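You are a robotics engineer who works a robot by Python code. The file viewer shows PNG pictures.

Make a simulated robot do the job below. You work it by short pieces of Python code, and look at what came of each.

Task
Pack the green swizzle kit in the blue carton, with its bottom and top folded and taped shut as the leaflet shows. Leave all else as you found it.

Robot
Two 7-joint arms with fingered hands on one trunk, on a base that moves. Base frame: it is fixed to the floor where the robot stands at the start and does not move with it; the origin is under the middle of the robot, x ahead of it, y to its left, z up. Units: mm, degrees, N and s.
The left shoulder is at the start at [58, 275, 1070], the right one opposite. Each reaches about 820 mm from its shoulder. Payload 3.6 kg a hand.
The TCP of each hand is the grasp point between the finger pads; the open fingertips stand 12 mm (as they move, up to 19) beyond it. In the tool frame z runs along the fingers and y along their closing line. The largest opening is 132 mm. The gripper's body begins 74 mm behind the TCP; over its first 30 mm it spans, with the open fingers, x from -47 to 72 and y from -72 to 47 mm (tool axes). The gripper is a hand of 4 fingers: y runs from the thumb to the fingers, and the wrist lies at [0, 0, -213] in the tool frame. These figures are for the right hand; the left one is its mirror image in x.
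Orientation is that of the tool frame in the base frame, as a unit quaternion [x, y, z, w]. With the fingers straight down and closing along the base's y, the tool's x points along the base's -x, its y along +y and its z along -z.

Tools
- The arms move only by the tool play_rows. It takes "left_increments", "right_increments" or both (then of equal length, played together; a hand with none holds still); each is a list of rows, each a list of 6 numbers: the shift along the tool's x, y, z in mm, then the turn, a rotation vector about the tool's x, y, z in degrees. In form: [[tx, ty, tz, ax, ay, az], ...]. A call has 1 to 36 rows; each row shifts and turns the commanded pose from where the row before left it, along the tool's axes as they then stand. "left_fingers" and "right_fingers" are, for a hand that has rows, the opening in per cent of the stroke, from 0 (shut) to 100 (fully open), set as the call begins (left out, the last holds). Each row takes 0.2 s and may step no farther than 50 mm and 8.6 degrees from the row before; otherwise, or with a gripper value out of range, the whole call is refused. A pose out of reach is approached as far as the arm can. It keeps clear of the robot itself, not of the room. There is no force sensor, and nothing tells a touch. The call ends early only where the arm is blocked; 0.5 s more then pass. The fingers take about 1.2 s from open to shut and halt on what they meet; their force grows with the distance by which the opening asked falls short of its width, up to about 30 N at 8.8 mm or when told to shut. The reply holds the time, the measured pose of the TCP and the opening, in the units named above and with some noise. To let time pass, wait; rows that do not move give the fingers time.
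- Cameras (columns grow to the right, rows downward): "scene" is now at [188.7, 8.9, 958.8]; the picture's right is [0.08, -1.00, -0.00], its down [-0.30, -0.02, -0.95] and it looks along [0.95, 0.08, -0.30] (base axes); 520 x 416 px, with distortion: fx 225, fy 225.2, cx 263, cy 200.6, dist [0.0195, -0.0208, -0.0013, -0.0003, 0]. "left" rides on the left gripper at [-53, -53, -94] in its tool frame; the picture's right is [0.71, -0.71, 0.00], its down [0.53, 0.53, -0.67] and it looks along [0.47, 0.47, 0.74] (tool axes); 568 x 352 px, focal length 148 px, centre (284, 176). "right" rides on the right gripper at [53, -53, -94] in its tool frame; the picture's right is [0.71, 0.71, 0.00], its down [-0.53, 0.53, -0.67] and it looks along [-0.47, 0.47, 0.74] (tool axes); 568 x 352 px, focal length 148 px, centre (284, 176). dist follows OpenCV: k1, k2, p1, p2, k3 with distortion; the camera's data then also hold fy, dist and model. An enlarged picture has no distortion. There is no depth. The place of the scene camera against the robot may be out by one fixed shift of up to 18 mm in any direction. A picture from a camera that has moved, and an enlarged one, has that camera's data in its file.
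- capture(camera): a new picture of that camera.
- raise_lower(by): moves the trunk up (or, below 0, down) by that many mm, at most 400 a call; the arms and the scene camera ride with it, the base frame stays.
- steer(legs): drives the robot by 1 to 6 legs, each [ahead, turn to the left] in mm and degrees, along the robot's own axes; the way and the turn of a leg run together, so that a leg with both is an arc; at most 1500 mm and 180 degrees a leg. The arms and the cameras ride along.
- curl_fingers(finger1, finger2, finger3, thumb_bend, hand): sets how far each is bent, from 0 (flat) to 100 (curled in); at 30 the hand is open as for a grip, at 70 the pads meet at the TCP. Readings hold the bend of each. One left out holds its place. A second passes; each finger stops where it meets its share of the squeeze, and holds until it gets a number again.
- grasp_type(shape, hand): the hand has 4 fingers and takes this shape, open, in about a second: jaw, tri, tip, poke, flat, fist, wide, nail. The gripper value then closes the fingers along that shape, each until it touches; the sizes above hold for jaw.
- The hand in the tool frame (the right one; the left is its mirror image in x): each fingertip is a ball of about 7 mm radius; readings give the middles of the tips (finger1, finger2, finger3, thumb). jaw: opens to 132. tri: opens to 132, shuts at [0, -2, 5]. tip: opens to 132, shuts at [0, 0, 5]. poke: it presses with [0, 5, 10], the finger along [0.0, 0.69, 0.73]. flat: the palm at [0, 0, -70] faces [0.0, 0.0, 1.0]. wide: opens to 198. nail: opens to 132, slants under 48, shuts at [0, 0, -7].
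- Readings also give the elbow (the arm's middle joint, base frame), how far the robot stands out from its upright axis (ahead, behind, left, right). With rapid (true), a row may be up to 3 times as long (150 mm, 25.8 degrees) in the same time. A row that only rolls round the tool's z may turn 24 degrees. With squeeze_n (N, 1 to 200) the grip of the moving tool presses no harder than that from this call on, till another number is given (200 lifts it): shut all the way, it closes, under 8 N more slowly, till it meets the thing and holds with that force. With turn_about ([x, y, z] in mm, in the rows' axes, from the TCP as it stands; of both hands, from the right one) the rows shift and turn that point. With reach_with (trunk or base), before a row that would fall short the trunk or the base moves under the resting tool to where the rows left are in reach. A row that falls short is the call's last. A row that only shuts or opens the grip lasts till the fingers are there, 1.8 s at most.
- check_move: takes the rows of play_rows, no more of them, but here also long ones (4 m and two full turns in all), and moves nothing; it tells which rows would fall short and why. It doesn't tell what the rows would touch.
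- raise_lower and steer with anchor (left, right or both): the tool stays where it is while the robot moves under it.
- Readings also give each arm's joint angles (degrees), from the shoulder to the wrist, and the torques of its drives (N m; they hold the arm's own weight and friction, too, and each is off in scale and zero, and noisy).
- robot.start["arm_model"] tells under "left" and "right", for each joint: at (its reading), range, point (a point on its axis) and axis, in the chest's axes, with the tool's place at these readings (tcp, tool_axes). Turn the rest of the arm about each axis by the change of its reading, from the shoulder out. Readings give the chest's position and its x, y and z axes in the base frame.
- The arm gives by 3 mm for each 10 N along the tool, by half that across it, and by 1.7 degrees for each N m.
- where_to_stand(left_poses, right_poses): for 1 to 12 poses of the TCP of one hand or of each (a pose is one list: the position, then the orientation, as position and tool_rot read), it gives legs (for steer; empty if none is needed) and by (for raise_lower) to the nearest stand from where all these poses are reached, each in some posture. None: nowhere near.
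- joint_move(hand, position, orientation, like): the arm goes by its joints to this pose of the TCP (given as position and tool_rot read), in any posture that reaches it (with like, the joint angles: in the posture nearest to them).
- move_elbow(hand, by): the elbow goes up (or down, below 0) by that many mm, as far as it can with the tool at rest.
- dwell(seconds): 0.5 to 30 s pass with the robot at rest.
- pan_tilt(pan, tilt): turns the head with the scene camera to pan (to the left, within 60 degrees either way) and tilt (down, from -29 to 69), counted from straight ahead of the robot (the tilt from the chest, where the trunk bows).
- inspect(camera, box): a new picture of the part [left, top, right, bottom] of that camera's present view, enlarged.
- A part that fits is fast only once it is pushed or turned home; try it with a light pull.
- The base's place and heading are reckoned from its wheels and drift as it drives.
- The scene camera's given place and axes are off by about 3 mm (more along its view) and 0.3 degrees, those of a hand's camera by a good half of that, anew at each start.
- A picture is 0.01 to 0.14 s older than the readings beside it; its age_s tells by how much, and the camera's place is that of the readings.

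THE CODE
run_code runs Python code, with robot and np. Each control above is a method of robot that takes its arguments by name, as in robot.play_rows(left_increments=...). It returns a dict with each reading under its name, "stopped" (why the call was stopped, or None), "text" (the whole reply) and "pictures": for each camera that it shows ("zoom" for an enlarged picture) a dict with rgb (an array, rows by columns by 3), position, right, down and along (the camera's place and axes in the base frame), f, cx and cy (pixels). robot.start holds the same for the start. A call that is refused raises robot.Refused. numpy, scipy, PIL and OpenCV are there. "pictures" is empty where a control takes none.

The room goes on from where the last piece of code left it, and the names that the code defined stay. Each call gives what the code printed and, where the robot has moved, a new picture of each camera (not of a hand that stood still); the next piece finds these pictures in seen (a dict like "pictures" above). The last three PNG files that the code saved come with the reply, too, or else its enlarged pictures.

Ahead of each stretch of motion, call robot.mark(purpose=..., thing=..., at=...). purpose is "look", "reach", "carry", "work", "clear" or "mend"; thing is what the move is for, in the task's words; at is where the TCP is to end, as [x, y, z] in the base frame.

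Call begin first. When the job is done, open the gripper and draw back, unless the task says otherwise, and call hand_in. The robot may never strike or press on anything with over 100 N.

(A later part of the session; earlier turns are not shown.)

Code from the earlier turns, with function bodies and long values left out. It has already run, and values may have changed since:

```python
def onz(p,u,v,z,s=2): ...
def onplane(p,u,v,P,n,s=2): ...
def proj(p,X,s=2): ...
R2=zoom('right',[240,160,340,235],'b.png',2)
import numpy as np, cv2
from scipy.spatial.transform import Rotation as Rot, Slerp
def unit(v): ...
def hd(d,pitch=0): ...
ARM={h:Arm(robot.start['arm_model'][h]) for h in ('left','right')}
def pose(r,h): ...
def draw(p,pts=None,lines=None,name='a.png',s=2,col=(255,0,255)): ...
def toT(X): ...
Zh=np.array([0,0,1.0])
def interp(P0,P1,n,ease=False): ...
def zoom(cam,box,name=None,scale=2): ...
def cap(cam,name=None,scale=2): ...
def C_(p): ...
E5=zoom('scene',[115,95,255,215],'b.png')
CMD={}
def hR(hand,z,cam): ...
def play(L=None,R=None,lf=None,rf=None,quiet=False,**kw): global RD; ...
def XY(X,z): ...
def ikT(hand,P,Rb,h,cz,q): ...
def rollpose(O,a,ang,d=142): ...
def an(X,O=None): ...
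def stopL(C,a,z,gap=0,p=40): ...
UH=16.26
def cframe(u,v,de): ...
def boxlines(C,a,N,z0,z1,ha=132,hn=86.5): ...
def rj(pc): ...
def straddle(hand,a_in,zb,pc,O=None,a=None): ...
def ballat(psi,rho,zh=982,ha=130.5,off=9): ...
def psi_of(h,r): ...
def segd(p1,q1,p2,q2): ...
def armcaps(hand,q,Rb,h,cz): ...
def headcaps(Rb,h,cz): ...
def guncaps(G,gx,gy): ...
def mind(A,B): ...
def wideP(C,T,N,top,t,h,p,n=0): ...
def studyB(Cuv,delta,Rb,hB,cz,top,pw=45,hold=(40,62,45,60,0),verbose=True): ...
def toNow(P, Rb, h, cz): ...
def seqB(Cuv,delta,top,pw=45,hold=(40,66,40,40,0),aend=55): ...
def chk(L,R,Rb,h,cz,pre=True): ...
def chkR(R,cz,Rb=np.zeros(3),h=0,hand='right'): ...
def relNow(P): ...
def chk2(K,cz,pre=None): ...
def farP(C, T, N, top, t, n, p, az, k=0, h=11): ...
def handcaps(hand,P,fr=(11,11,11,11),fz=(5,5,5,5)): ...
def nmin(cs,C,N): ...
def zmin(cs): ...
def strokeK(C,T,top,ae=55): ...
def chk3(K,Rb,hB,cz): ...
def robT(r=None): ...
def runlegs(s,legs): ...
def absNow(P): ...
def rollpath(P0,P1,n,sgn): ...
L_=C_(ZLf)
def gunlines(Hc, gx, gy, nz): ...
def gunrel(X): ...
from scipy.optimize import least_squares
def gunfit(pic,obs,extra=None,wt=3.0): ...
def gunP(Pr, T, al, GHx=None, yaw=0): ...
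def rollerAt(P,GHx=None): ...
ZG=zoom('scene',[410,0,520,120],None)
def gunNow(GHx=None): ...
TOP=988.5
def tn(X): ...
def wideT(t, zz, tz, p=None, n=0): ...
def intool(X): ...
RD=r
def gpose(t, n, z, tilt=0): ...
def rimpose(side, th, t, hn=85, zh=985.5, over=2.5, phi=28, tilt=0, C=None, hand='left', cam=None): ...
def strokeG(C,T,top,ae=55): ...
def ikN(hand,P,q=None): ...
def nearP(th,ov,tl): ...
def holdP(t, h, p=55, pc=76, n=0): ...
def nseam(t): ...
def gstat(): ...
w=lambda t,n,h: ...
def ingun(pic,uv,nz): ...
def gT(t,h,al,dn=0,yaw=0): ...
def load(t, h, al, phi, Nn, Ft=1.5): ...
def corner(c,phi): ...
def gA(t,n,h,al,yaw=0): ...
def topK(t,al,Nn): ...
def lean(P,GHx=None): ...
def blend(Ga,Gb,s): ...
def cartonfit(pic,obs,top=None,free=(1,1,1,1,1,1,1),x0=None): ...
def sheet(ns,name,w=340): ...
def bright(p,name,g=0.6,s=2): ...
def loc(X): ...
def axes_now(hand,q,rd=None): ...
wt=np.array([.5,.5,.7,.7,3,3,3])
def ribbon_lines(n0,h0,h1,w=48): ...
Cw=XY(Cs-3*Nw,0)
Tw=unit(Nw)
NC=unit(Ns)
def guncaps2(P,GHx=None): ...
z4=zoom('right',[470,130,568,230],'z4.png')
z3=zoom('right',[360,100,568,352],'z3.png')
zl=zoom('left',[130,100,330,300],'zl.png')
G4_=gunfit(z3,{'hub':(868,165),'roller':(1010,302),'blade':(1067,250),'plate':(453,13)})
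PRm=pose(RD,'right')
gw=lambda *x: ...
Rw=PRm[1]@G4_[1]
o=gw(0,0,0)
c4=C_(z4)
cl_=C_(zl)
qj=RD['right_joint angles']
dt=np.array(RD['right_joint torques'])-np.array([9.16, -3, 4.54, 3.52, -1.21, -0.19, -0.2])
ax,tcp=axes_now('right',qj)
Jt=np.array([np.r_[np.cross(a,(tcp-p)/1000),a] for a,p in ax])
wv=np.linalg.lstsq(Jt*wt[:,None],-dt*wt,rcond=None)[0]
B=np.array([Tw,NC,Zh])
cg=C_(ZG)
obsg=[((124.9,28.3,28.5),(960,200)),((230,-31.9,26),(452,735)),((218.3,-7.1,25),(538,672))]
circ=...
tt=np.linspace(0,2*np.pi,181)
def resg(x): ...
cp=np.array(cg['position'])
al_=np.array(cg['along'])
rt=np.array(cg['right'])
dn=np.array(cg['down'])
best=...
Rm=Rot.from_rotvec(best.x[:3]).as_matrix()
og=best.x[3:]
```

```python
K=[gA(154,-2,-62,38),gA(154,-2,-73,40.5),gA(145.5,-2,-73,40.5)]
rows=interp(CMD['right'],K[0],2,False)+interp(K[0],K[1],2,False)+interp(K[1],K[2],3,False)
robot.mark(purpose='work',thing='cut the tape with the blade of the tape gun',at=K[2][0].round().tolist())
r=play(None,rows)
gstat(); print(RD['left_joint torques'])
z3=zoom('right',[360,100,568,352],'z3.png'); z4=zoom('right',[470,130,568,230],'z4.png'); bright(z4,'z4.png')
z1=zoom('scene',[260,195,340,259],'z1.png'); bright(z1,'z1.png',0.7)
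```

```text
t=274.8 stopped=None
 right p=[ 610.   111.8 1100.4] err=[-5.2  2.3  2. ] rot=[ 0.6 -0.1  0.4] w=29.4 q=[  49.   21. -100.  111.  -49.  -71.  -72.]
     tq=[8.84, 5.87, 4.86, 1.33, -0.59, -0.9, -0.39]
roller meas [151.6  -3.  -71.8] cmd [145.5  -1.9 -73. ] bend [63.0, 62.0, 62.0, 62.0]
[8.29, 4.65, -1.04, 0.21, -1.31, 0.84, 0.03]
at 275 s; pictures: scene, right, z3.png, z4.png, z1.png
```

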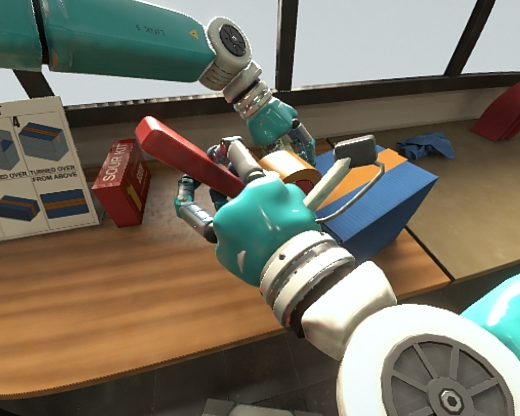

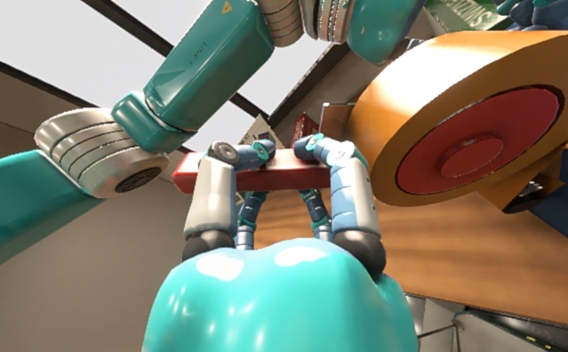

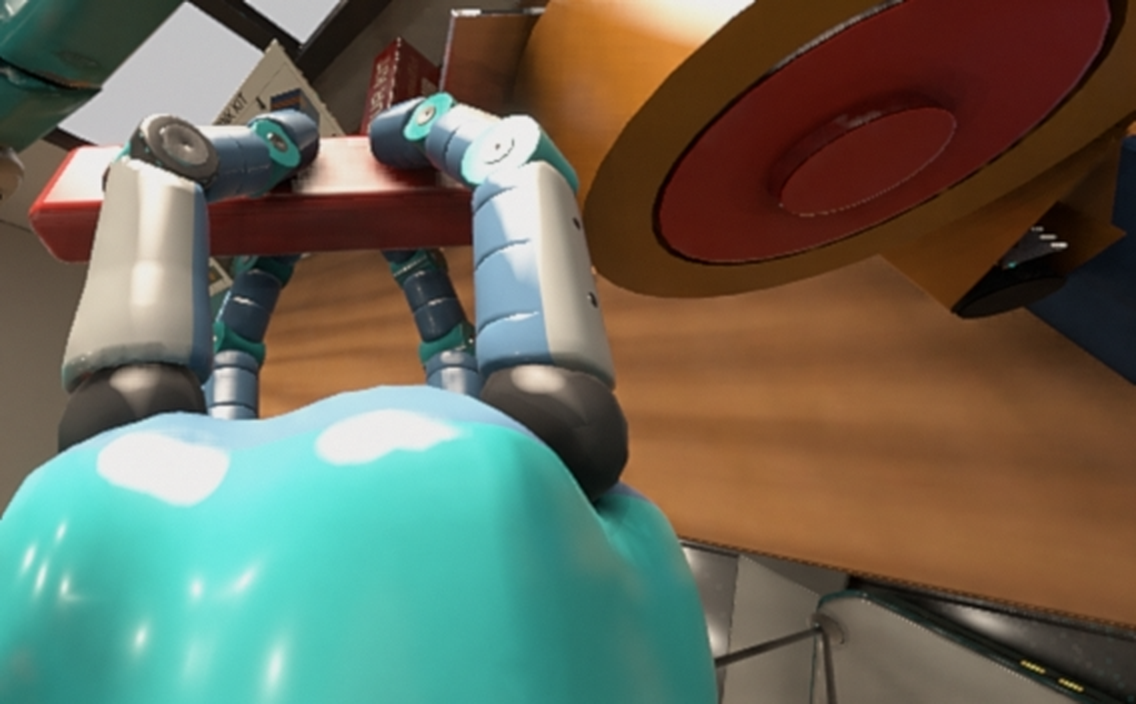

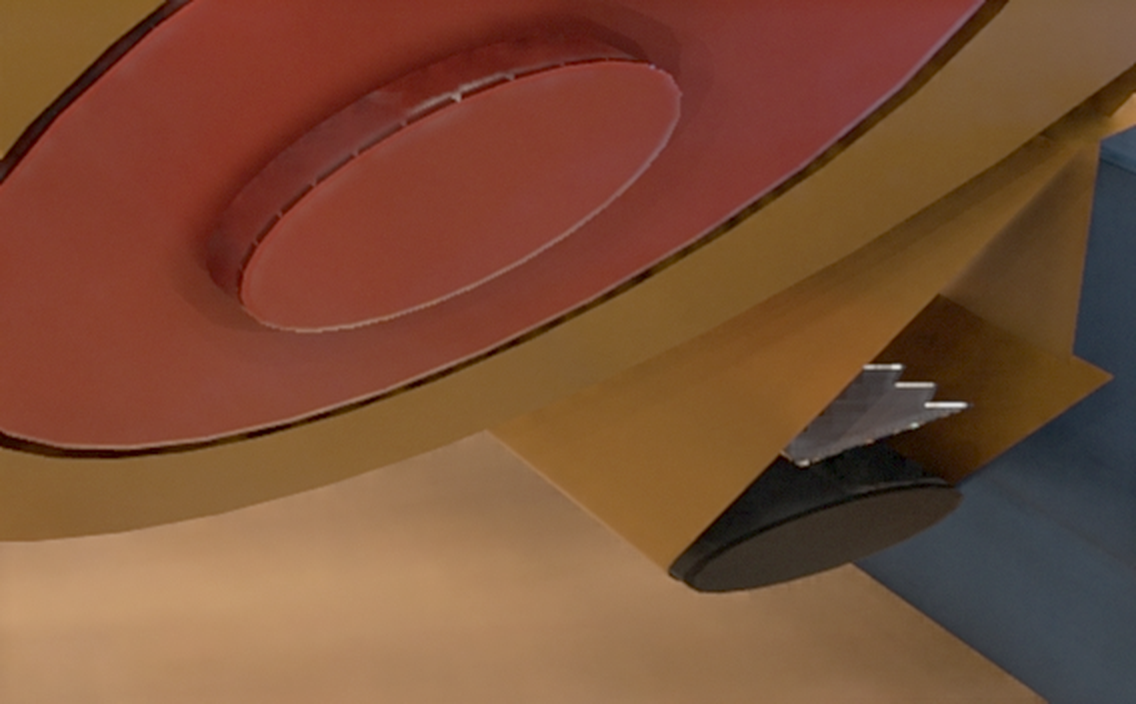

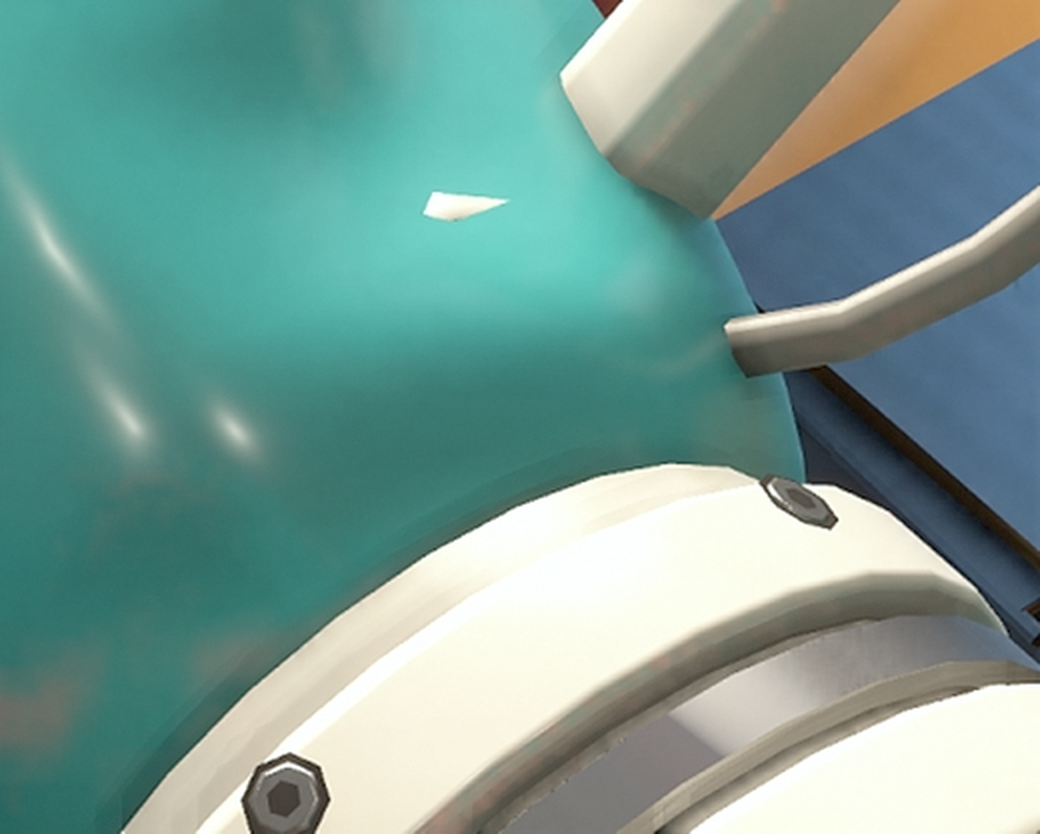

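```python
G4_=gunfit(z3,{'hub':(868,160),'roller':(1010,297),'blade':(1067,245),'plate':(452,11)})
PRm=pose(RD,'right'); print('roller by fit',tn(rollerAt(PRm,G4_)).round(1),'lean',lean(PRm,G4_),(np.array([Tw,NC,Zh])@(PRm[1]@G4_[1])[:,2]*100).round(1))
gw=lambda *x:PRm[0]+PRm[1]@(G4_[0]+G4_[1]@np.array(x,float))
print('hub',tn(gw(124,27.5,0)).round(1),'blade',tn(gw(218.5,-7.3,25)).round(1),'plate',tn(gw(184,18,-26)).round(1),tn(gw(170,32,-26)).round(1))
c4=C_(z4); print('cam',tn(c4['position']))
for nm,uv in [('tape top corner',(1100,143)),('tape edge',(1072,355)),('anchor',(1112,378)),('span at roller',(950,485)),('blade',(970,405)),('roller c',(820,540))]:
    print(nm,[tn(onplane(c4,*uv,XY(Cw+n*NC,0),NC)).round(1) for n in (-24,-27,-30,-33)])
for uv in [(855,565),(1048,703)]: print('foot of wall',tn(onz(c4,*uv,799)).round(1))
print('hinge',tn(onz(c4,1136,172,TOP-6)).round(1),tn(onz(c4,1100,155,TOP-6)).round(1))
```

```text
rot about gx,gy,nz [2.3 2.4 0.5] shift [-0.8  1.1 -0.8] res [ 0.4  0.4  0.3 -0.3 -0.3 -0.4  0.4  1.8]
roller by fit [155.4  -2.8 -74.5] lean 38.47684929893119 [  -1.  -100.    -0.3]
hub [173.8  -2.3  45. ] blade [142.  -26.7 -50.7] plate [144.1  24.1  -7.8] [141.9  24.1  11.9]
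cam [199.7 -95.1 164.6]
tape top corner [array([132. , -24. ,  -8.9]), array([134.8, -27. ,  -1.6]), array([137.7, -30. ,   5.7]), array([140.5, -33. ,  13. ])]
tape edge [array([131.7, -24. , -56.1]), array([134.6, -27. , -46.8]), array([137.4, -30. , -37.5]), array([140.3, -33. , -28.1])]
anchor [array([128.5, -24. , -66.9]), array([131.5, -27. , -57.2]), array([134.5, -30. , -47.4]), array([137.5, -33. , -37.6])]
span at roller [array([140.2, -24. , -85.2]), array([142.7, -27. , -74.6]), array([145.2, -30. , -64.1]), array([147.7, -33. , -53.5])]
blade [array([138.8, -24. , -60.5]), array([141.4, -27. , -51. ]), array([144. , -30. , -41.5]), array([146.5, -33. , -32. ])]
roller c [array([151.5, -24. , -90.6]), array([153.5, -27. , -79.8]), array([155.5, -30. , -69.1]), array([157.6, -33. , -58.3])]
foot of wall [ 132.7   -1.9 -189.5]
foot of wall [ 132.6  -28.3 -189.5]
hinge [134.  -28.5  -6. ] [133.9 -26.1  -6. ]
at 275 s; pictures: none, as the robot has not moved
```

```python
K=[gA(148,-2,-71,43.5),gA(141,-2,-70,43.5)]
rows=interp(CMD['right'],K[0],2,False)+interp(K[0],K[1],2,False)
robot.mark(purpose='work',thing='cut the tape with the blade of the tape gun',at=K[1][0].round().tolist())
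r=play(None,rows)
gstat(); print(RD['left_joint torques'])
z3=zoom('right',[360,100,568,352],'z3.png'); z4=zoom('right',[470,130,568,230],'z4.png'); bright(z4,'z4.png')
```

```text
t=276.1 stopped=None
 right p=[ 607.6  116.1 1096.2] err=[-4.9  2.5  0.9] rot=[0.7 0.5 0.3] w=29.4 q=[  49.   20. -101.  111.  -48.  -72.  -74.]
     tq=[9.05, 4.91, 5.12, 1.68, -0.91, -0.86, -0.49]
roller meas [148.5  -4.  -71. ] cmd [141.   -1.9 -70. ] bend [62.0, 62.0, 62.0, 62.0]
[9.0, 4.94, -1.05, -0.1, -1.35, 0.72, 0.06]
at 276 s; pictures: scene, right, z3.png, z4.png
```

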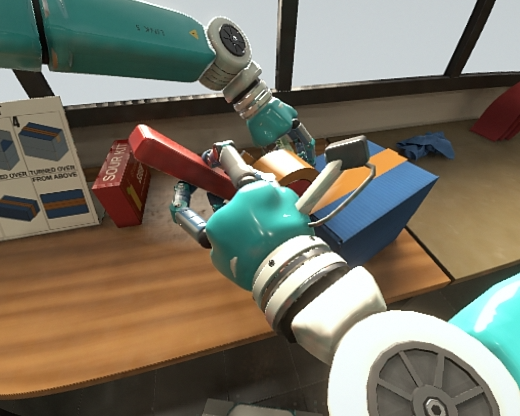

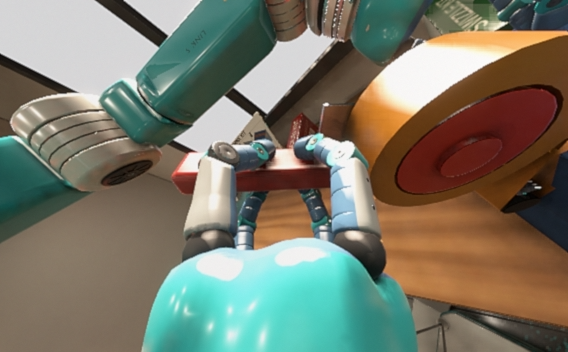

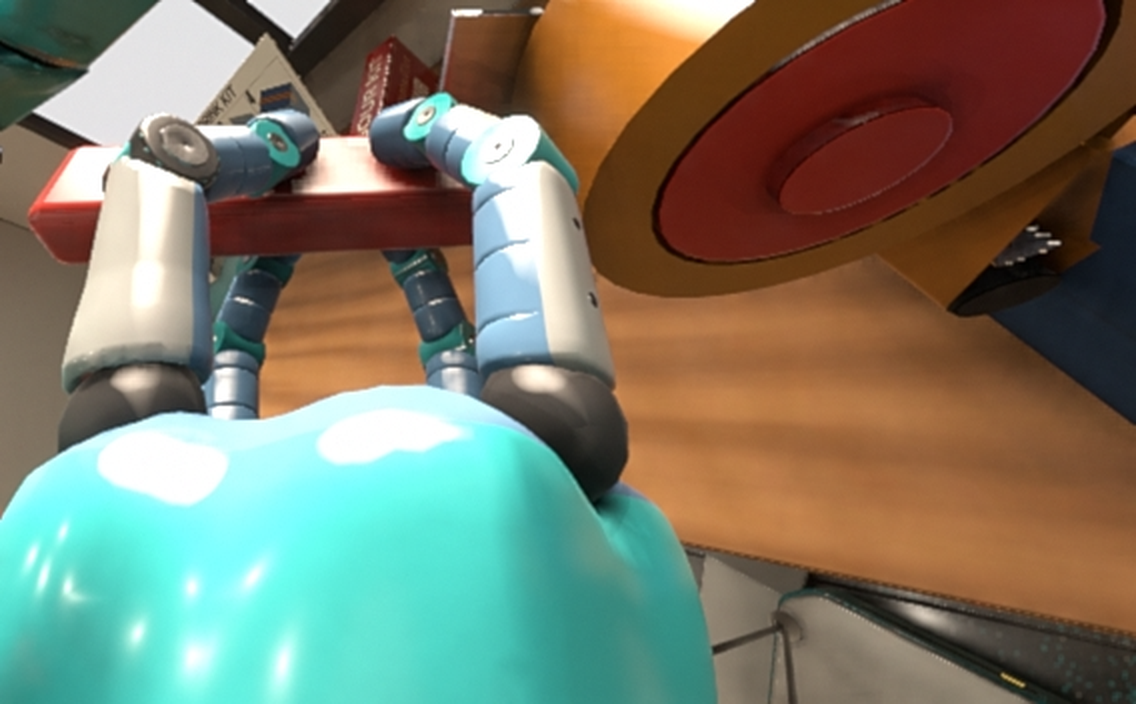

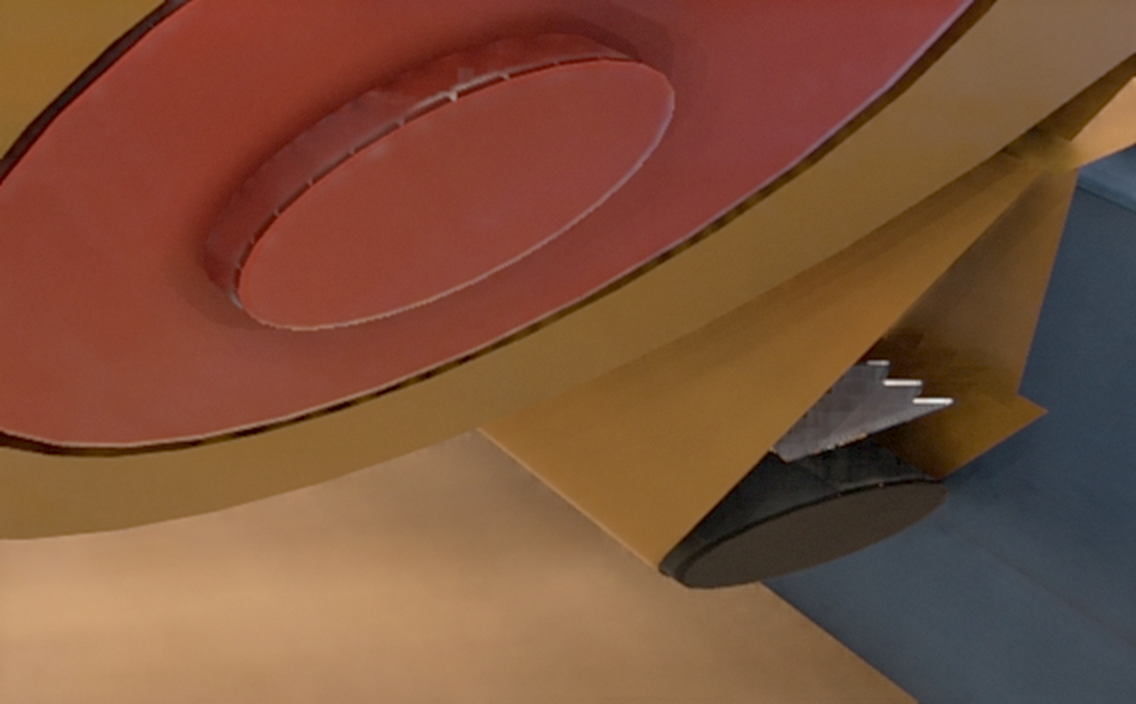

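```python
G4_=gunfit(z3,{'hub':(866,159),'roller':(1004,295),'blade':(1060,243),'plate':(452,11)})
PRm=pose(RD,'right'); print('roller by fit',tn(rollerAt(PRm,G4_)).round(1),'lean',lean(PRm,G4_),(np.array([Tw,NC,Zh])@(PRm[1]@G4_[1])[:,2]*100).round(1))
gw=lambda *x:PRm[0]+PRm[1]@(G4_[0]+G4_[1]@np.array(x,float))
print('hub',tn(gw(124,27.5,0)).round(1),'blade',tn(gw(218.5,-7.3,25)).round(1),'plate',tn(gw(184,18,-26)).round(1),tn(gw(170,32,-26)).round(1))
c4=C_(z4); print('cam',tn(c4['position']))
for nm,uv in [('tape top corner',(1078,168)),('tape edge',(1019,395)),('anchor',(1047,412)),('span at roller',(940,478)),('blade',(952,402)),('roller c',(810,536))]:
    print(nm,[tn(onplane(c4,*uv,XY(Cw+n*NC,0),NC)).round(1) for n in (-24,-27,-30,-33)])
for uv in [(762,582),(920,703)]: print('foot of wall',tn(onz(c4,*uv,799)).round(1))
zl=zoom('left',[170,130,290,250],'zl.png'); bright(zl,'zl.png',0.6)
draw(C_(zl),lines=gunNow(G4_),name='a.png')
```

```text
rot about gx,gy,nz [2.2 2.8 0.5] shift [-1.   1.6 -0.9] res [ 0.3  0.5  0.4 -0.5 -0.3 -0.5  0.8  2.5]
roller by fit [151.9  -2.1 -73.3] lean 41.00948451406029 [  -1.5 -100.    -0. ]
hub [175.6  -1.5  45.3] blade [139.5 -26.  -48.9] plate [143.8  25.   -6.2] [142.4  25.   13.6]
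cam [207.2 -94.4 164.8]
tape top corner [array([131.8, -24. , -10. ]), array([135. , -27. ,  -2.6]), array([138.2, -30. ,   4.9]), array([141.4, -33. ,  12.3])]
tape edge [array([131.3, -24. , -61.8]), array([134.5, -27. , -52.1]), array([137.8, -30. , -42.4]), array([141. , -33. , -32.8])]
anchor [array([128.6, -24. , -70.2]), array([131.9, -27. , -60.2]), array([135.3, -30. , -50.1]), array([138.6, -33. , -40.1])]
span at roller [array([136.2, -24. , -81.4]), array([139.2, -27. , -70.9]), array([142.2, -30. , -60.4]), array([145.2, -33. , -49.9])]
blade [array([136.6, -24. , -57. ]), array([139.6, -27. , -47.6]), array([142.6, -30. , -38.1]), array([145.6, -33. , -28.6])]
roller c [array([147.3, -24. , -88.4]), array([149.8, -27. , -77.6]), array([152.4, -30. , -66.8]), array([154.9, -33. , -56. ])]
foot of wall [ 133.5   -0.9 -189.5]
foot of wall [ 133.4  -25.  -189.5]
at 276 s; pictures: zl.png, a.png
```

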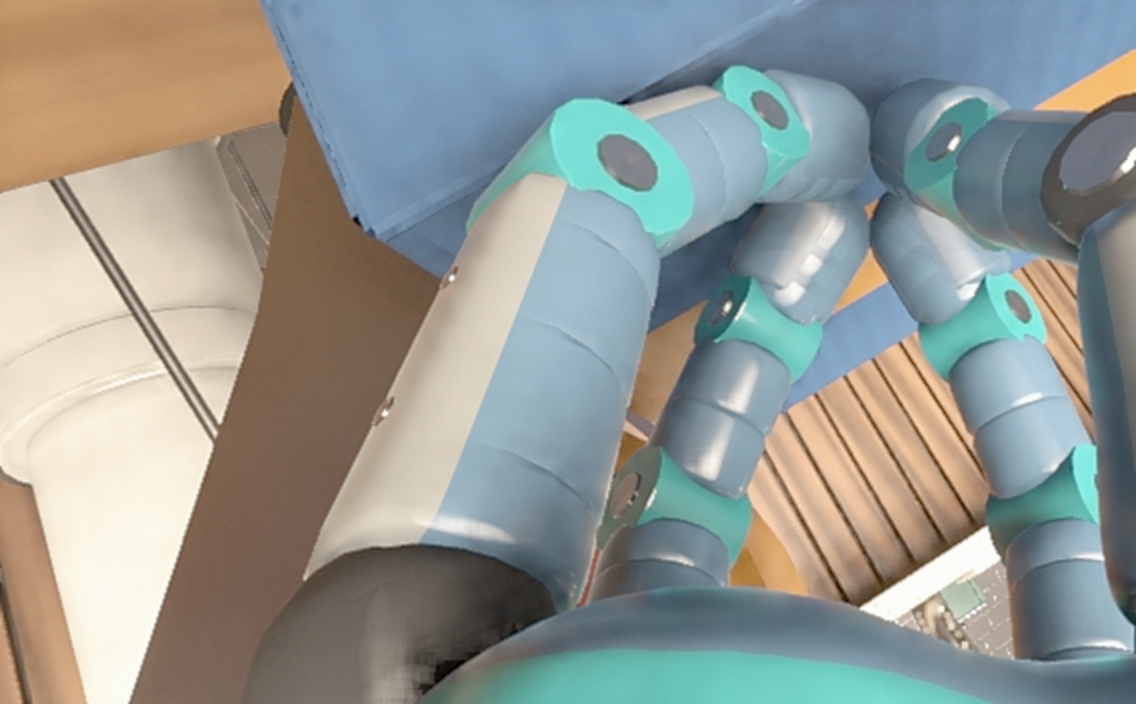

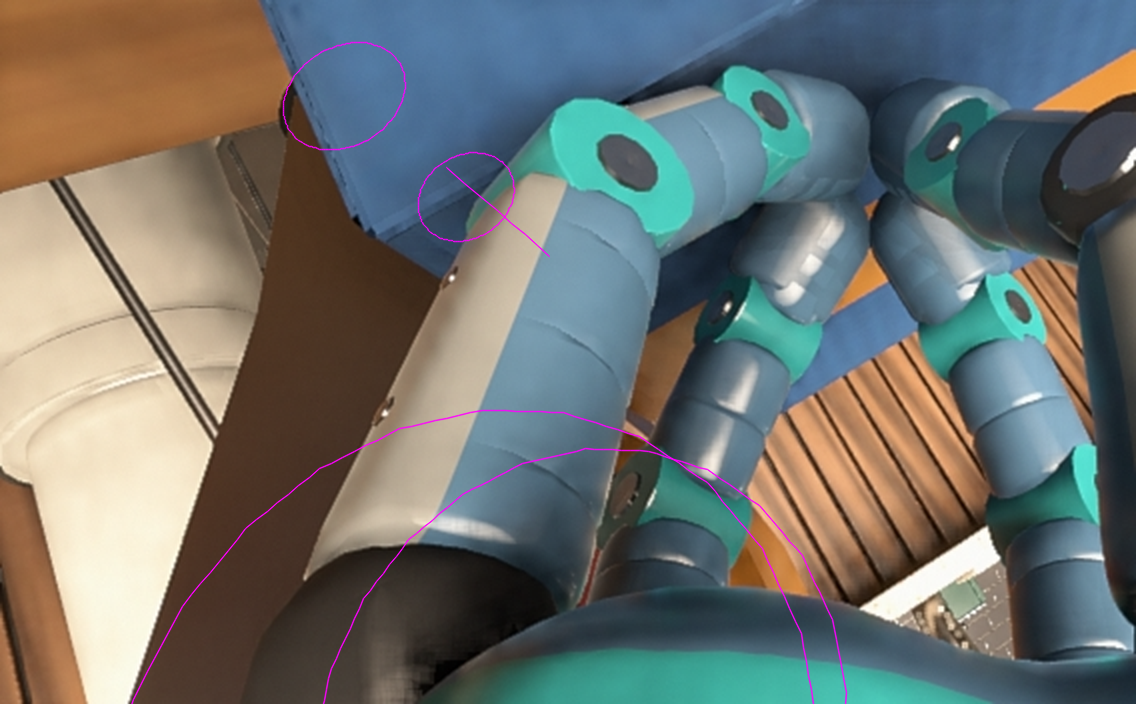

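```python
K=[gA(153,-2,-62,42),gA(155,-2,-45,33),gA(145,-2,-45,32)]
rows=interp(CMD['right'],K[0],2,False)+interp(K[0],K[1],3,False)+interp(K[1],K[2],3,False)
robot.mark(purpose='work',thing='cut the tape with the blade of the tape gun',at=K[2][0].round().tolist())
r=play(None,rows)
gstat(); print(RD['left_joint torques'])
z3=zoom('right',[360,100,568,352],'z3.png'); z4=zoom('right',[470,130,568,230],'z4.png'); bright(z4,'z4.png')
```

```text
t=278.2 stopped=None
 right p=[ 628.4   86.7 1143.8] err=[-2.5  1.3  2.7] rot=[0.4 0.2 0.3] w=29.5 q=[ 52.  28. -95. 120. -44. -68. -67.]
     tq=[9.42, 4.56, 5.4, 2.5, -1.06, -0.51, -0.45]
roller meas [148.9  -2.9 -42.9] cmd [145.   -1.9 -45. ] bend [62.0, 62.0, 62.0, 61.0]
[8.93, 4.44, -0.66, -0.23, -1.25, 0.66, 0.06]
at 278 s; pictures: scene, right, z3.png, z4.png
```

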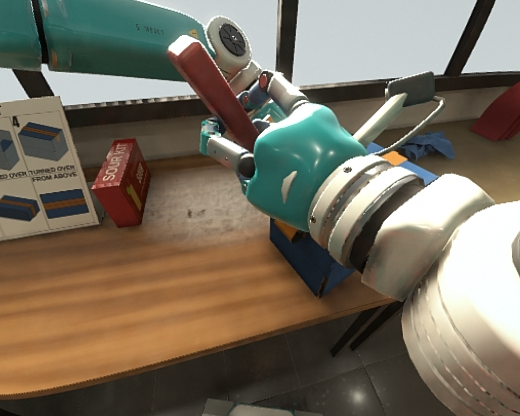

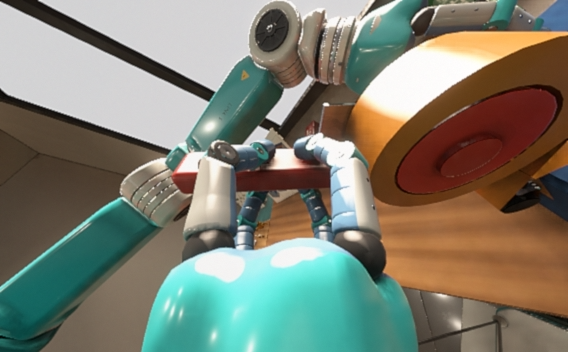

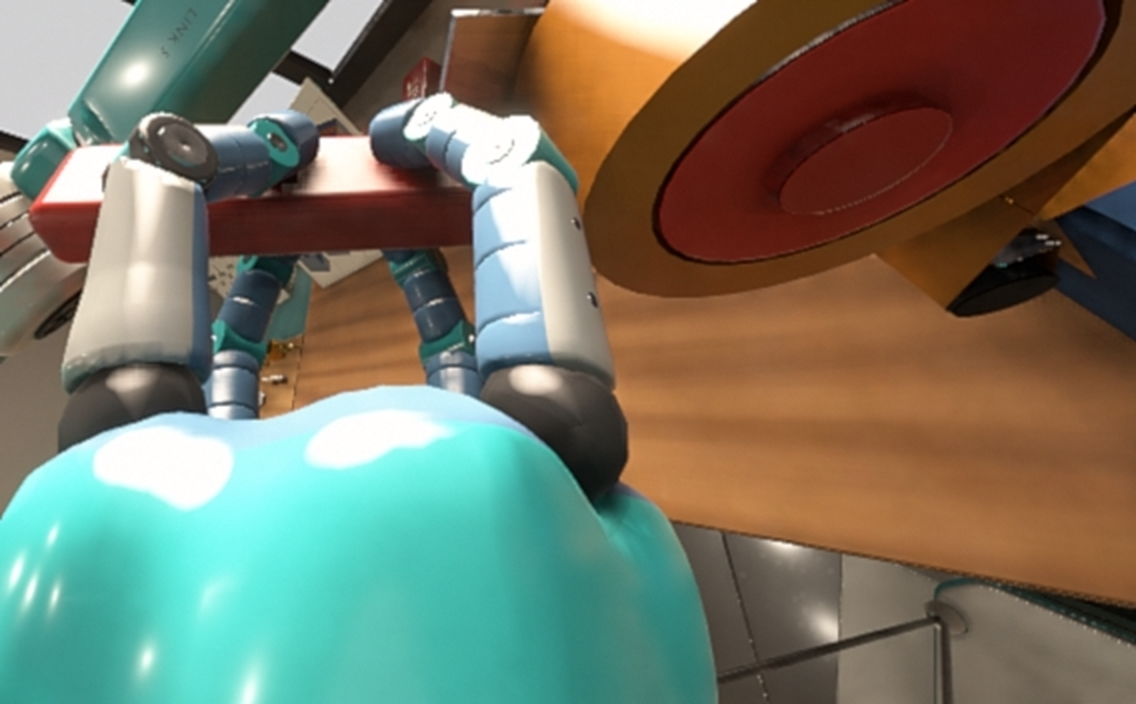

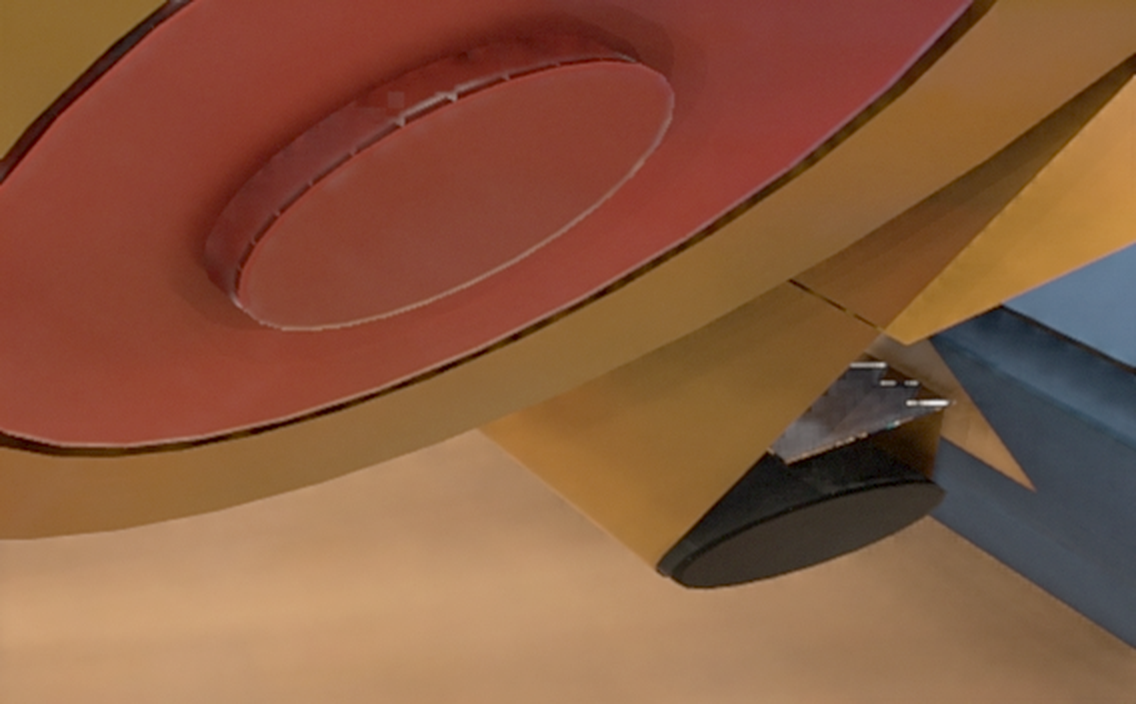

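```python
CwH=Cw+2.5*Tw   # carton's middle in the hands' frame
print('carton table',toT(CwH).round(0),'delta',np.degrees(np.arctan2(Tw[1],Tw[0]))-UH,'robot',robT())
import inspect as _i
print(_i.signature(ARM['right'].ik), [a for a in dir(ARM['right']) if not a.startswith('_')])
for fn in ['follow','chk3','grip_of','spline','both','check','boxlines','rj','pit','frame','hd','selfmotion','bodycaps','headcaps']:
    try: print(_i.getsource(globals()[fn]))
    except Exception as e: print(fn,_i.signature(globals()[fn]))
print(robot.start['arm_model']['left']['range'])
print({k:v for k,v in vars(ARM['right']).items()}.keys())
```

```text
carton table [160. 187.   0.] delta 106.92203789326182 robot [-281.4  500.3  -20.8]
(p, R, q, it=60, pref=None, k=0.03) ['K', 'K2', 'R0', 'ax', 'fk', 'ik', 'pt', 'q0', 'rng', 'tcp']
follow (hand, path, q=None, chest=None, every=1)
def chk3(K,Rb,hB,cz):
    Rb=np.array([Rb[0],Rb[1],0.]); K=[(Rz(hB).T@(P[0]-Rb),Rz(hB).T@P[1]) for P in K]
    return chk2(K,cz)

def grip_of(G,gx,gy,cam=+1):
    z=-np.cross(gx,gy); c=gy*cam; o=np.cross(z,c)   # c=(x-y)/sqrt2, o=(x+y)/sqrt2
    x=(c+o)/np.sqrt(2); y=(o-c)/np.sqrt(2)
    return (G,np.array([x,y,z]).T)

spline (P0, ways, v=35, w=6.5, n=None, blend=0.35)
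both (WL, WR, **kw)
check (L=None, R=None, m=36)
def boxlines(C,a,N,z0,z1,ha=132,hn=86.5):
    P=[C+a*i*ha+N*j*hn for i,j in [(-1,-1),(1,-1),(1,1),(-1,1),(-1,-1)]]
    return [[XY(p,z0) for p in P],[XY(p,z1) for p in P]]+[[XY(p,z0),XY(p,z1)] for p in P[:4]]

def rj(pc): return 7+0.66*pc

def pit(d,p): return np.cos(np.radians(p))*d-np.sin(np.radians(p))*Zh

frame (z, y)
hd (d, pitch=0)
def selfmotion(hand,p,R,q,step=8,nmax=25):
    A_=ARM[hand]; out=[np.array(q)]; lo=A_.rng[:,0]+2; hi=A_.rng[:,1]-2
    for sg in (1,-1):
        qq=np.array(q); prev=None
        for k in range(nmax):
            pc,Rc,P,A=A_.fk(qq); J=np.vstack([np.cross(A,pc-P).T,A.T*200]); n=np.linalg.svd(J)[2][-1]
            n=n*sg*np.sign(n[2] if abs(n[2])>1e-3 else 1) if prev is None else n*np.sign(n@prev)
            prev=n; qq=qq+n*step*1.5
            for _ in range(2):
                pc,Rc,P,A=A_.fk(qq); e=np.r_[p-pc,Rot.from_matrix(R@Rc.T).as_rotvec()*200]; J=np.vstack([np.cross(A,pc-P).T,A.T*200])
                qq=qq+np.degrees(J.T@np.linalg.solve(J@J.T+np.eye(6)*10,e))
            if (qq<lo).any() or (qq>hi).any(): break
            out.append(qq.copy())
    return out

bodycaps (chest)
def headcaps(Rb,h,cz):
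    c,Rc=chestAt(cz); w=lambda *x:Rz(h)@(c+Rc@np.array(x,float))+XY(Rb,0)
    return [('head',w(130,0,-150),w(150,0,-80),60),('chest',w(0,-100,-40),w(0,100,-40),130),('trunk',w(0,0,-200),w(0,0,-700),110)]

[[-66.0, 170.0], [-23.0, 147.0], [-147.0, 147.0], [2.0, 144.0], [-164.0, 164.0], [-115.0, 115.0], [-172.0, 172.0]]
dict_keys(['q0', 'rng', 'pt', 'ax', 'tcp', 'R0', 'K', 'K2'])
at 278 s; pictures: none, as the robot has not moved
```

```python
SEED={'right':[[42,30,-32,61,-46,84,-49],[70,40,-50,70,-80,80,-100],[40,20,-20,40,-30,70,60],[20,30,-10,40,0,60,0]],'left':[[30,52,-41,103,-57,50,-11],[40,30,-40,70,-60,60,90],[40,30,-40,70,-60,60,-90],[62,11,-66,42,-74,57,7]]}
def marg(hand,q): r=ARM[hand].rng; return float(np.min(np.minimum(q-r[:,0],r[:,1]-q)))
def ikbest(hand,P,Rb,h,cz,seeds=None):
    out=[]
    for q in (SEED[hand] if seeds is None else seeds):
        a=ikT(hand,P,Rb,h,cz,np.array(q,float)); out.append((round(a[1]),-marg(hand,a[0]),a[0]))
    out.sort(key=lambda t:t[:2]); return out[0]
def pathik(hand,Ps,Rb,h,cz,q):
    qs=[];e=0
    for P in Ps:
        q,er=ikT(hand,P,Rb,h,cz,np.array(q,float))[:2]; qs.append(q); e=max(e,er)
    return np.array(qs),e
def endgrip(Cuv,delta,z,ang,d=142):
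    T=hd(delta); N=hd(delta-90); cam=np.cos(np.radians(ang))*N+np.sin(np.radians(ang))*Zh; O=XY(Cuv,z)
    return (O+d*T,hR('left',-T,cam)),(O-d*T,hR('right',T,cam))
for Cuv,delta in [((160,187),107),((135,230),105)]:
  for Rb,h in [((-282,480),7.2),((-282,470),20),((-250,484),7.2)]:
    for cz in (1130,1232):
        L_,R_p=endgrip(Cuv,delta,920,0,160); a=ikbest('right',R_p,Rb,h,cz); b=ikbest('left',L_,Rb,h,cz)
        print(Cuv,Rb,h,cz,'R',a[0],a[2].round(),'L',b[0],b[2].round())
```

```text
(160, 187) (-282, 480) 7.2 1130 R 19 [ 48.  72. -79.  35.   4. 113. -79.] L 0 [ 55.  17. -77.  95. -67.  -7. -13.]
(160, 187) (-282, 480) 7.2 1232 R 42 [ 46.  59. -94.  21.  10. 113. -89.] L 0 [ 28.   3. -55.  75. -58.  21. -54.]
(160, 187) (-282, 470) 20 1130 R 14 [ 12.  83. -43.  46.  -1. 113. -79.] L 0 [ 48.   2. -65.  82. -66.  16. -26.]
(160, 187) (-282, 470) 20 1232 R 23 [ 19.  70. -56.  29.  -6. 113. -89.] L 0 [ 35.  -7. -59.  61. -51.  31. -60.]
(160, 187) (-250, 484) 7.2 1130 R 15 [ 47.  76. -84.  42.   7. 113. -83.] L 0 [ 59.  19. -84. 101. -59. -17. -18.]
(160, 187) (-250, 484) 7.2 1232 R 30 [ 40.  62. -79.  26.  -2. 113. -89.] L 0 [ 25.   5. -59.  81. -62.  17. -50.]
(135, 230) (-282, 480) 7.2 1130 R 5 [ 49.  71. -83.  43.   6. 113. -81.] L 0 [ 41.  21. -64. 103. -96.   9.   5.]
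(135, 230) (-282, 480) 7.2 1232 R 17 [ 40.  57. -74.  26.  -4. 113. -86.] L 0 [ 25.  11. -55.  84. -59.  24. -50.]
(135, 230) (-282, 470) 20 1130 R 0 [  9.  79. -36.  54.  -5. 113. -77.] L 0 [ 45.  10. -64.  91. -66.  19. -26.]
(135, 230) (-282, 470) 20 1232 R 7 [ 19.  69. -60.  36.  -2. 113. -91.] L 0 [ 32.   1. -59.  71. -55.  33. -55.]
(135, 230) (-250, 484) 7.2 1130 R 2 [ 42.  73. -72.  50.   0. 113. -80.] L 0 [  29.   16.  -56.  108. -111.   19.   10.]
(135, 230) (-250, 484) 7.2 1232 R 10 [ 36.  61. -72.  31.  -6. 113. -88.] L 0 [ 22.  13. -59.  90. -63.  19. -48.]
at 278 s; pictures: none, as the robot has not moved
```

```python
def turnpath(C0,d0,C1,d1,a0,sgn,z0=920,z1=868):
    Ls,Rs=[],[]
    for s,z,k,d in [(0,z0,0,165),(0,z0,0,142),(0,965,0.1,142),(0.3,985,0.3,142),(0.6,985,0.5,142),(0.9,975,0.7,142),(1,930,0.9,142),(1,z1,1,142),(1,z1,1,165)]:
        l,r_=endgrip(np.array(C0)*(1-s)+np.array(C1)*s,d0+(d1-d0)*s,z,a0+sgn*180*k,d); Ls.append(l); Rs.append(r_)
    return Ls,Rs
import time; t0=time.time()
for Rb,h in [((-285,330),20),((-285,280),17),((-285,230),15),((-285,180),12)]:
  for cz in (1180,):
    for a0,sgn in [(-90,1),(0,1),(180,-1)]:
        Ls,Rs=turnpath((160,187),107,(135,208),103,a0,sgn)
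        s=''
        for hand,Ps in (('right',Rs),('left',Ls)):
            best=None
            for q in SEED[hand][:3]:
                qs,e=pathik(hand,Ps,Rb,h,cz,q); m=min(marg(hand,x) for x in qs)
                if best is None or (round(e),-m)<best[:2]: best=(round(e),-m,qs)
            s+=' %s e%d m%d j4 %d j6 %d j7 %d..%d |'%(hand[0],best[0],-best[1],best[2][:,3].min(),abs(best[2][:,5]).max(),best[2][0,6],best[2][-1,6])
        print(Rb,h,cz,a0,sgn,s)
print(time.time()-t0)
```

```text
(-285, 330) 20 1180 -90 1  r e0 m11 j4 53 j6 103 j7 14..-153 | l e0 m28 j4 73 j6 56 j7 32..-136 |
(-285, 330) 20 1180 0 1  r e92 m2 j4 52 j6 113 j7 -69..-170 | l e109 m2 j4 74 j6 50 j7 -34..-117 |
(-285, 330) 20 1180 180 -1  r e84 m2 j4 60 j6 113 j7 -170..-79 | l e38 m2 j4 73 j6 72 j7 107..131 |
(-285, 280) 17 1180 -90 1  r e0 m17 j4 59 j6 97 j7 19..-149 | l e0 m34 j4 77 j6 61 j7 30..-136 |
(-285, 280) 17 1180 0 1  r e87 m2 j4 59 j6 113 j7 -64..-170 | l e195 m2 j4 79 j6 58 j7 -40..-116 |
(-285, 280) 17 1180 180 -1  r e79 m2 j4 65 j6 113 j7 -170..-74 | l e127 m2 j4 78 j6 56 j7 105..131 |
(-285, 230) 15 1180 -90 1  r e0 m22 j4 63 j6 92 j7 22..-145 | l e0 m36 j4 79 j6 68 j7 50..-135 |
(-285, 230) 15 1180 0 1  r e94 m2 j4 63 j6 113 j7 -60..-170 | l e186 m2 j4 90 j6 66 j7 -42..-170 |
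(-285, 230) 15 1180 180 -1  r e73 m2 j4 63 j6 88 j7 112..170 | l e159 m2 j4 79 j6 70 j7 104..130 |
(-285, 180) 12 1180 -90 1  r e0 m27 j4 64 j6 87 j7 20..-143 | l e0 m35 j4 80 j6 74 j7 48..-136 |
(-285, 180) 12 1180 0 1  r e67 m2 j4 63 j6 113 j7 -57..-170 | l e235 m2 j4 92 j6 75 j7 -37..-170 |
(-285, 180) 12 1180 180 -1  r e68 m2 j4 63 j6 83 j7 115..170 | l e58 m2 j4 93 j6 68 j7 102..170 |
15.996983289718628
at 278 s; pictures: none, as the robot has not moved
```

```python
def kitpose(c,L,W):  # centre, long axis (near end -> far end), width axis (towards the edge that hand 1 holds)
    return (np.array(c,float),np.array([L,W,np.cross(L,W)]).T)
KL,KW,KT=206,129,53
def h1(Kp,p=68,cam=1,a=44,b=28,hand='left'):
    c,Rk=Kp; L,W,Nn=Rk.T; z=np.cos(np.radians(p))*L-np.sin(np.radians(p))*W
    m={1:Nn,-1:-Nn,2:np.cross(Nn,z),-2:-np.cross(Nn,z)}[cam]
    return (c-(KL/2-a)*L+(KW/2-b)*W-5*z,hR(hand,z,m))
def h2(Kp,side=1,sx=1,depth=8,dl=0):
    c,Rk=Kp; L,W,Nn=Rk.T; z=-side*Nn; x=sx*L
    return (c+dl*L+side*Nn*(KT/2-depth+5),np.array([x,np.cross(z,x),z]).T)
K0=kitpose((421,258,863.5),hd(0),Zh); print('kit normal',K0[1][:,2])
def show(nm,hand,P,Rb,h,cz):
    a=ikbest(hand,P,Rb,h,cz); print('  %-14s'%nm,hand[0],'e',a[0],'m',round(-a[1]),a[2].round())
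for Rb,h,cz in [((-285,260),16,1250)]:
    for cam in (1,-1,2,-2): show('pick cam%d'%cam,'left',h1(K0,cam=cam),Rb,h,cz)
    for tilt in (45,70):
      for c in [(260,210,1110)]:
        W=np.cos(np.radians(tilt))*Zh+np.sin(np.radians(tilt))*hd(100); Kh=kitpose(c,hd(10),W)
        print('tilt',tilt,c)
        for cam in (1,-1,2,-2): show('give cam%d'%cam,'left',h1(Kh,cam=cam),Rb,h,cz+100)
        for sx in (1,-1): show('take sx%d'%sx,'right',h2(Kh,1,sx),Rb,h,cz+100)
    for dl in (103,-77):
      for z in (1030,832):
        Ki=kitpose((135,208,z),hd(dl),hd(dl+90))
        show('insert %d %d'%(dl,z),'right',h2(Ki,1,1),Rb,h,cz)
```

```text
kit normal [ 0. -1.  0.]
  pick cam1      l e 40 m 2 [  68.  -21.   49.    4. -162.   14.  170.]
  pick cam-1     l e 101 m 2 [ 81. -21. -90.   8. -95.  54.  78.]
  pick cam2      l e 82 m 2 [  81.  -21.  -84.   10. -104.   51.   -9.]
  pick cam-2     l e 83 m 2 [  80.  -21.  -76.   10. -114.   52.  162.]
tilt 45 (260, 210, 1110)
  give cam1      l e 0 m 40 [  85.   19.  -84.   90. -124.   36.  -26.]
  give cam-1     l e 0 m 35 [  68.   14.  -64.   90. -129.   51.  137.]
  give cam2      l e 0 m 39 [  81.   18.  -79.   90. -125.   39.   60.]
  give cam-2     l e 0 m 39 [ 105.   17. -108.   90.   46.  -17.   97.]
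  take sx1       r e 0 m 50 [ 50.  58. -46.  88. -69.  65. -58.]
  take sx-1      r e 0 m 55 [ 69.  66. -79.  89. -46.  49. 111.]
tilt 70 (260, 210, 1110)
  give cam1      l e 0 m 37 [  49.   15.  -57.   91. -127.   28.  -57.]
  give cam-1     l e 0 m 46 [ 78.  23. -93.  91. -22. -12.  53.]
  give cam2      l e 0 m 38 [  48.   15.  -57.   91. -126.   29.   32.]
  give cam-2     l e 0 m 46 [ 72.  23. -87.  91.   2. -11. 113.]
  take sx1       r e 0 m 40 [ 67.  55. -62.  90. -84.  75. -38.]
  take sx-1      r e 0 m 38 [ 92.  59. -99.  91. -62.  54. 134.]
  insert 103 1030 r e 0 m 28 [ 84.  54. -76. 116. -87.  84. -98.]
  insert 103 832 r e 0 m 40 [  78.   42. -103.  104.   76.  -58.   85.]
  insert -77 1030 r e 0 m 28 [ 83.  54. -75. 116. -88.  85.  82.]
  insert -77 832 r e 0 m 40 [  75.   43. -100.  104. -105.   60.   84.]
at 278 s; pictures: none, as the robot has not moved
```

```python
def rimT(C,delta,side,th,t,zh,tilt,hand,camsgn):
    T=hd(delta); N=hd(delta-90); a=np.radians(th)
    zt=-np.cos(np.radians(tilt))*Zh-np.sin(np.radians(tilt))*N*side
    return (XY(XY(C,0)+t*T+side*(88-85*np.sin(a))*N,zh+85*np.cos(a)+12),hR(hand,zt,camsgn*T))
for Rb,h,cz in [((-285,220),14,1232)]:
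    Ls,Rs=turnpath((160,187),107,(135,208),103,-122,1)
    for hand,Ps in (('right',Rs),('left',Ls)):
        for q in SEED[hand][:3]:
            qs,e=pathik(hand,Ps,Rb,h,cz,q); print(hand,round(e),round(min(marg(hand,x) for x in qs)),qs[0].round(),qs[-1].round())
    for cam in (1,-1,2,-2): show('pick cam%d'%cam,'right',h1(K0,cam=cam,hand='right'),Rb,h,cz)
    for tilt in (55,):
      for c in [(250,270,1090)]:
        W=np.cos(np.radians(tilt))*Zh-np.sin(np.radians(tilt))*hd(104); Kh=kitpose(c,hd(14),W)
        print('tilt',tilt,c)
        for cam in (1,-1,2,-2): show('give cam%d'%cam,'right',h1(Kh,cam=cam,hand='right'),Rb,h,cz)
        for sx in (1,-1): show('take sx%d'%sx,'left',h2(Kh,-1,sx),Rb,h,cz)
    for dl in (103,-77):
      for z in (1030,832):
        Ki=kitpose((135,208,z),hd(dl),hd(dl+90))
        show('insert %d %d'%(dl,z),'left',h2(Ki,1,1),Rb,h,cz)
    for side,th,tilt in [(1,0,0),(1,45,28),(1,90,28),(-1,0,0),(-1,90,28)]: show('rim %d %d'%(side,th),'right',rimT((135,208),103,side,th,-95,902,tilt,'right',-1),Rb,h,cz)
```

```text
right 0 22 [ 34.  50. -52.  49. -18.  93.  47.] [  19.   40.  -28.   54.  -39.   90. -129.]
right 190 2 [  10.   78.  -55.   85. -162.  -55. -125.] [  55.   23.  -75.    4. -162. -113. -170.]
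right 0 20 [ 29.  46. -36.  49. -30.  95.  53.] [  19.   40.  -26.   54.  -40.   90. -128.]
left 0 40 [ 32.  35. -57.  82. -25.  42.  54.] [  20.   20.  -30.   68.  -57.   67. -118.]
left 0 38 [ 22.  25. -37.  82. -53.  52.  70.] [  20.   18.  -28.   68.  -59.   69. -117.]
left 0 41 [ 35.  36. -62.  82. -18.  41.  49.] [  20.   20.  -31.   68.  -56.   67. -118.]
  pick cam1      r e 0 m 43 [  81.   20.  -91.   51. -107.   61.  115.]
  pick cam-1     r e 0 m 43 [  79.   20.  -85.   51. -112.   64.  -66.]
  pick cam2      r e 0 m 43 [  79.   20.  -84.   51. -112.   64.   24.]
  pick cam-2     r e 0 m 30 [  92.   17. -117.   51.   98.  -48.   26.]
tilt 55 (250, 270, 1090)
  give cam1      r e 0 m 24 [ 64.  69. -61. 120. -93.  31. 120.]
  give cam-1     r e 0 m 26 [ 34.  22.  -5. 118.  64. -88. 105.]
  give cam2      r e 0 m 25 [ 47.  57. -36. 119. -99.  50.  27.]
  give cam-2     r e 0 m 24 [ 59.  67. -54. 120.  86. -36.  30.]
  take sx1       l e 0 m 30 [ 95.  26. -78.  65. -61.  60. 142.]
  take sx-1      l e 0 m 46 [ 88.  23. -64.  64. -75.  68. -35.]
  insert 103 1030 l e 0 m 28 [ 102.    5.  -80.   67.  -79.   84. -100.]
  insert 103 832 l e 0 m 16 [  81.   -7.  -90.   53.  -95.   71. -105.]
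  insert -77 1030 l e 0 m 28 [105.   5. -84.  67. -75.  81.  80.]
  insert -77 832 l e 0 m 16 [ 83.  -7. -91.  53. -93.  70.  75.]
  rim 1 0        r e 0 m 34 [ 81.  51. -79.  93. -88.  81. 103.]
  rim 1 45       r e 0 m 31 [  90.   44. -102.   78.  -55.   84.   88.]
  rim 1 90       r e 0 m 38 [  85.   43. -104.   82.  -59.   77.   90.]
  rim -1 0       r e 0 m 10 [ 113.   59. -120.  134.   93.  -51.  -46.]
  rim -1 90      r e 0 m 14 [  36.   48.  -54.  130. -150.   93.  119.]
at 278 s; pictures: none, as the robot has not moved
```

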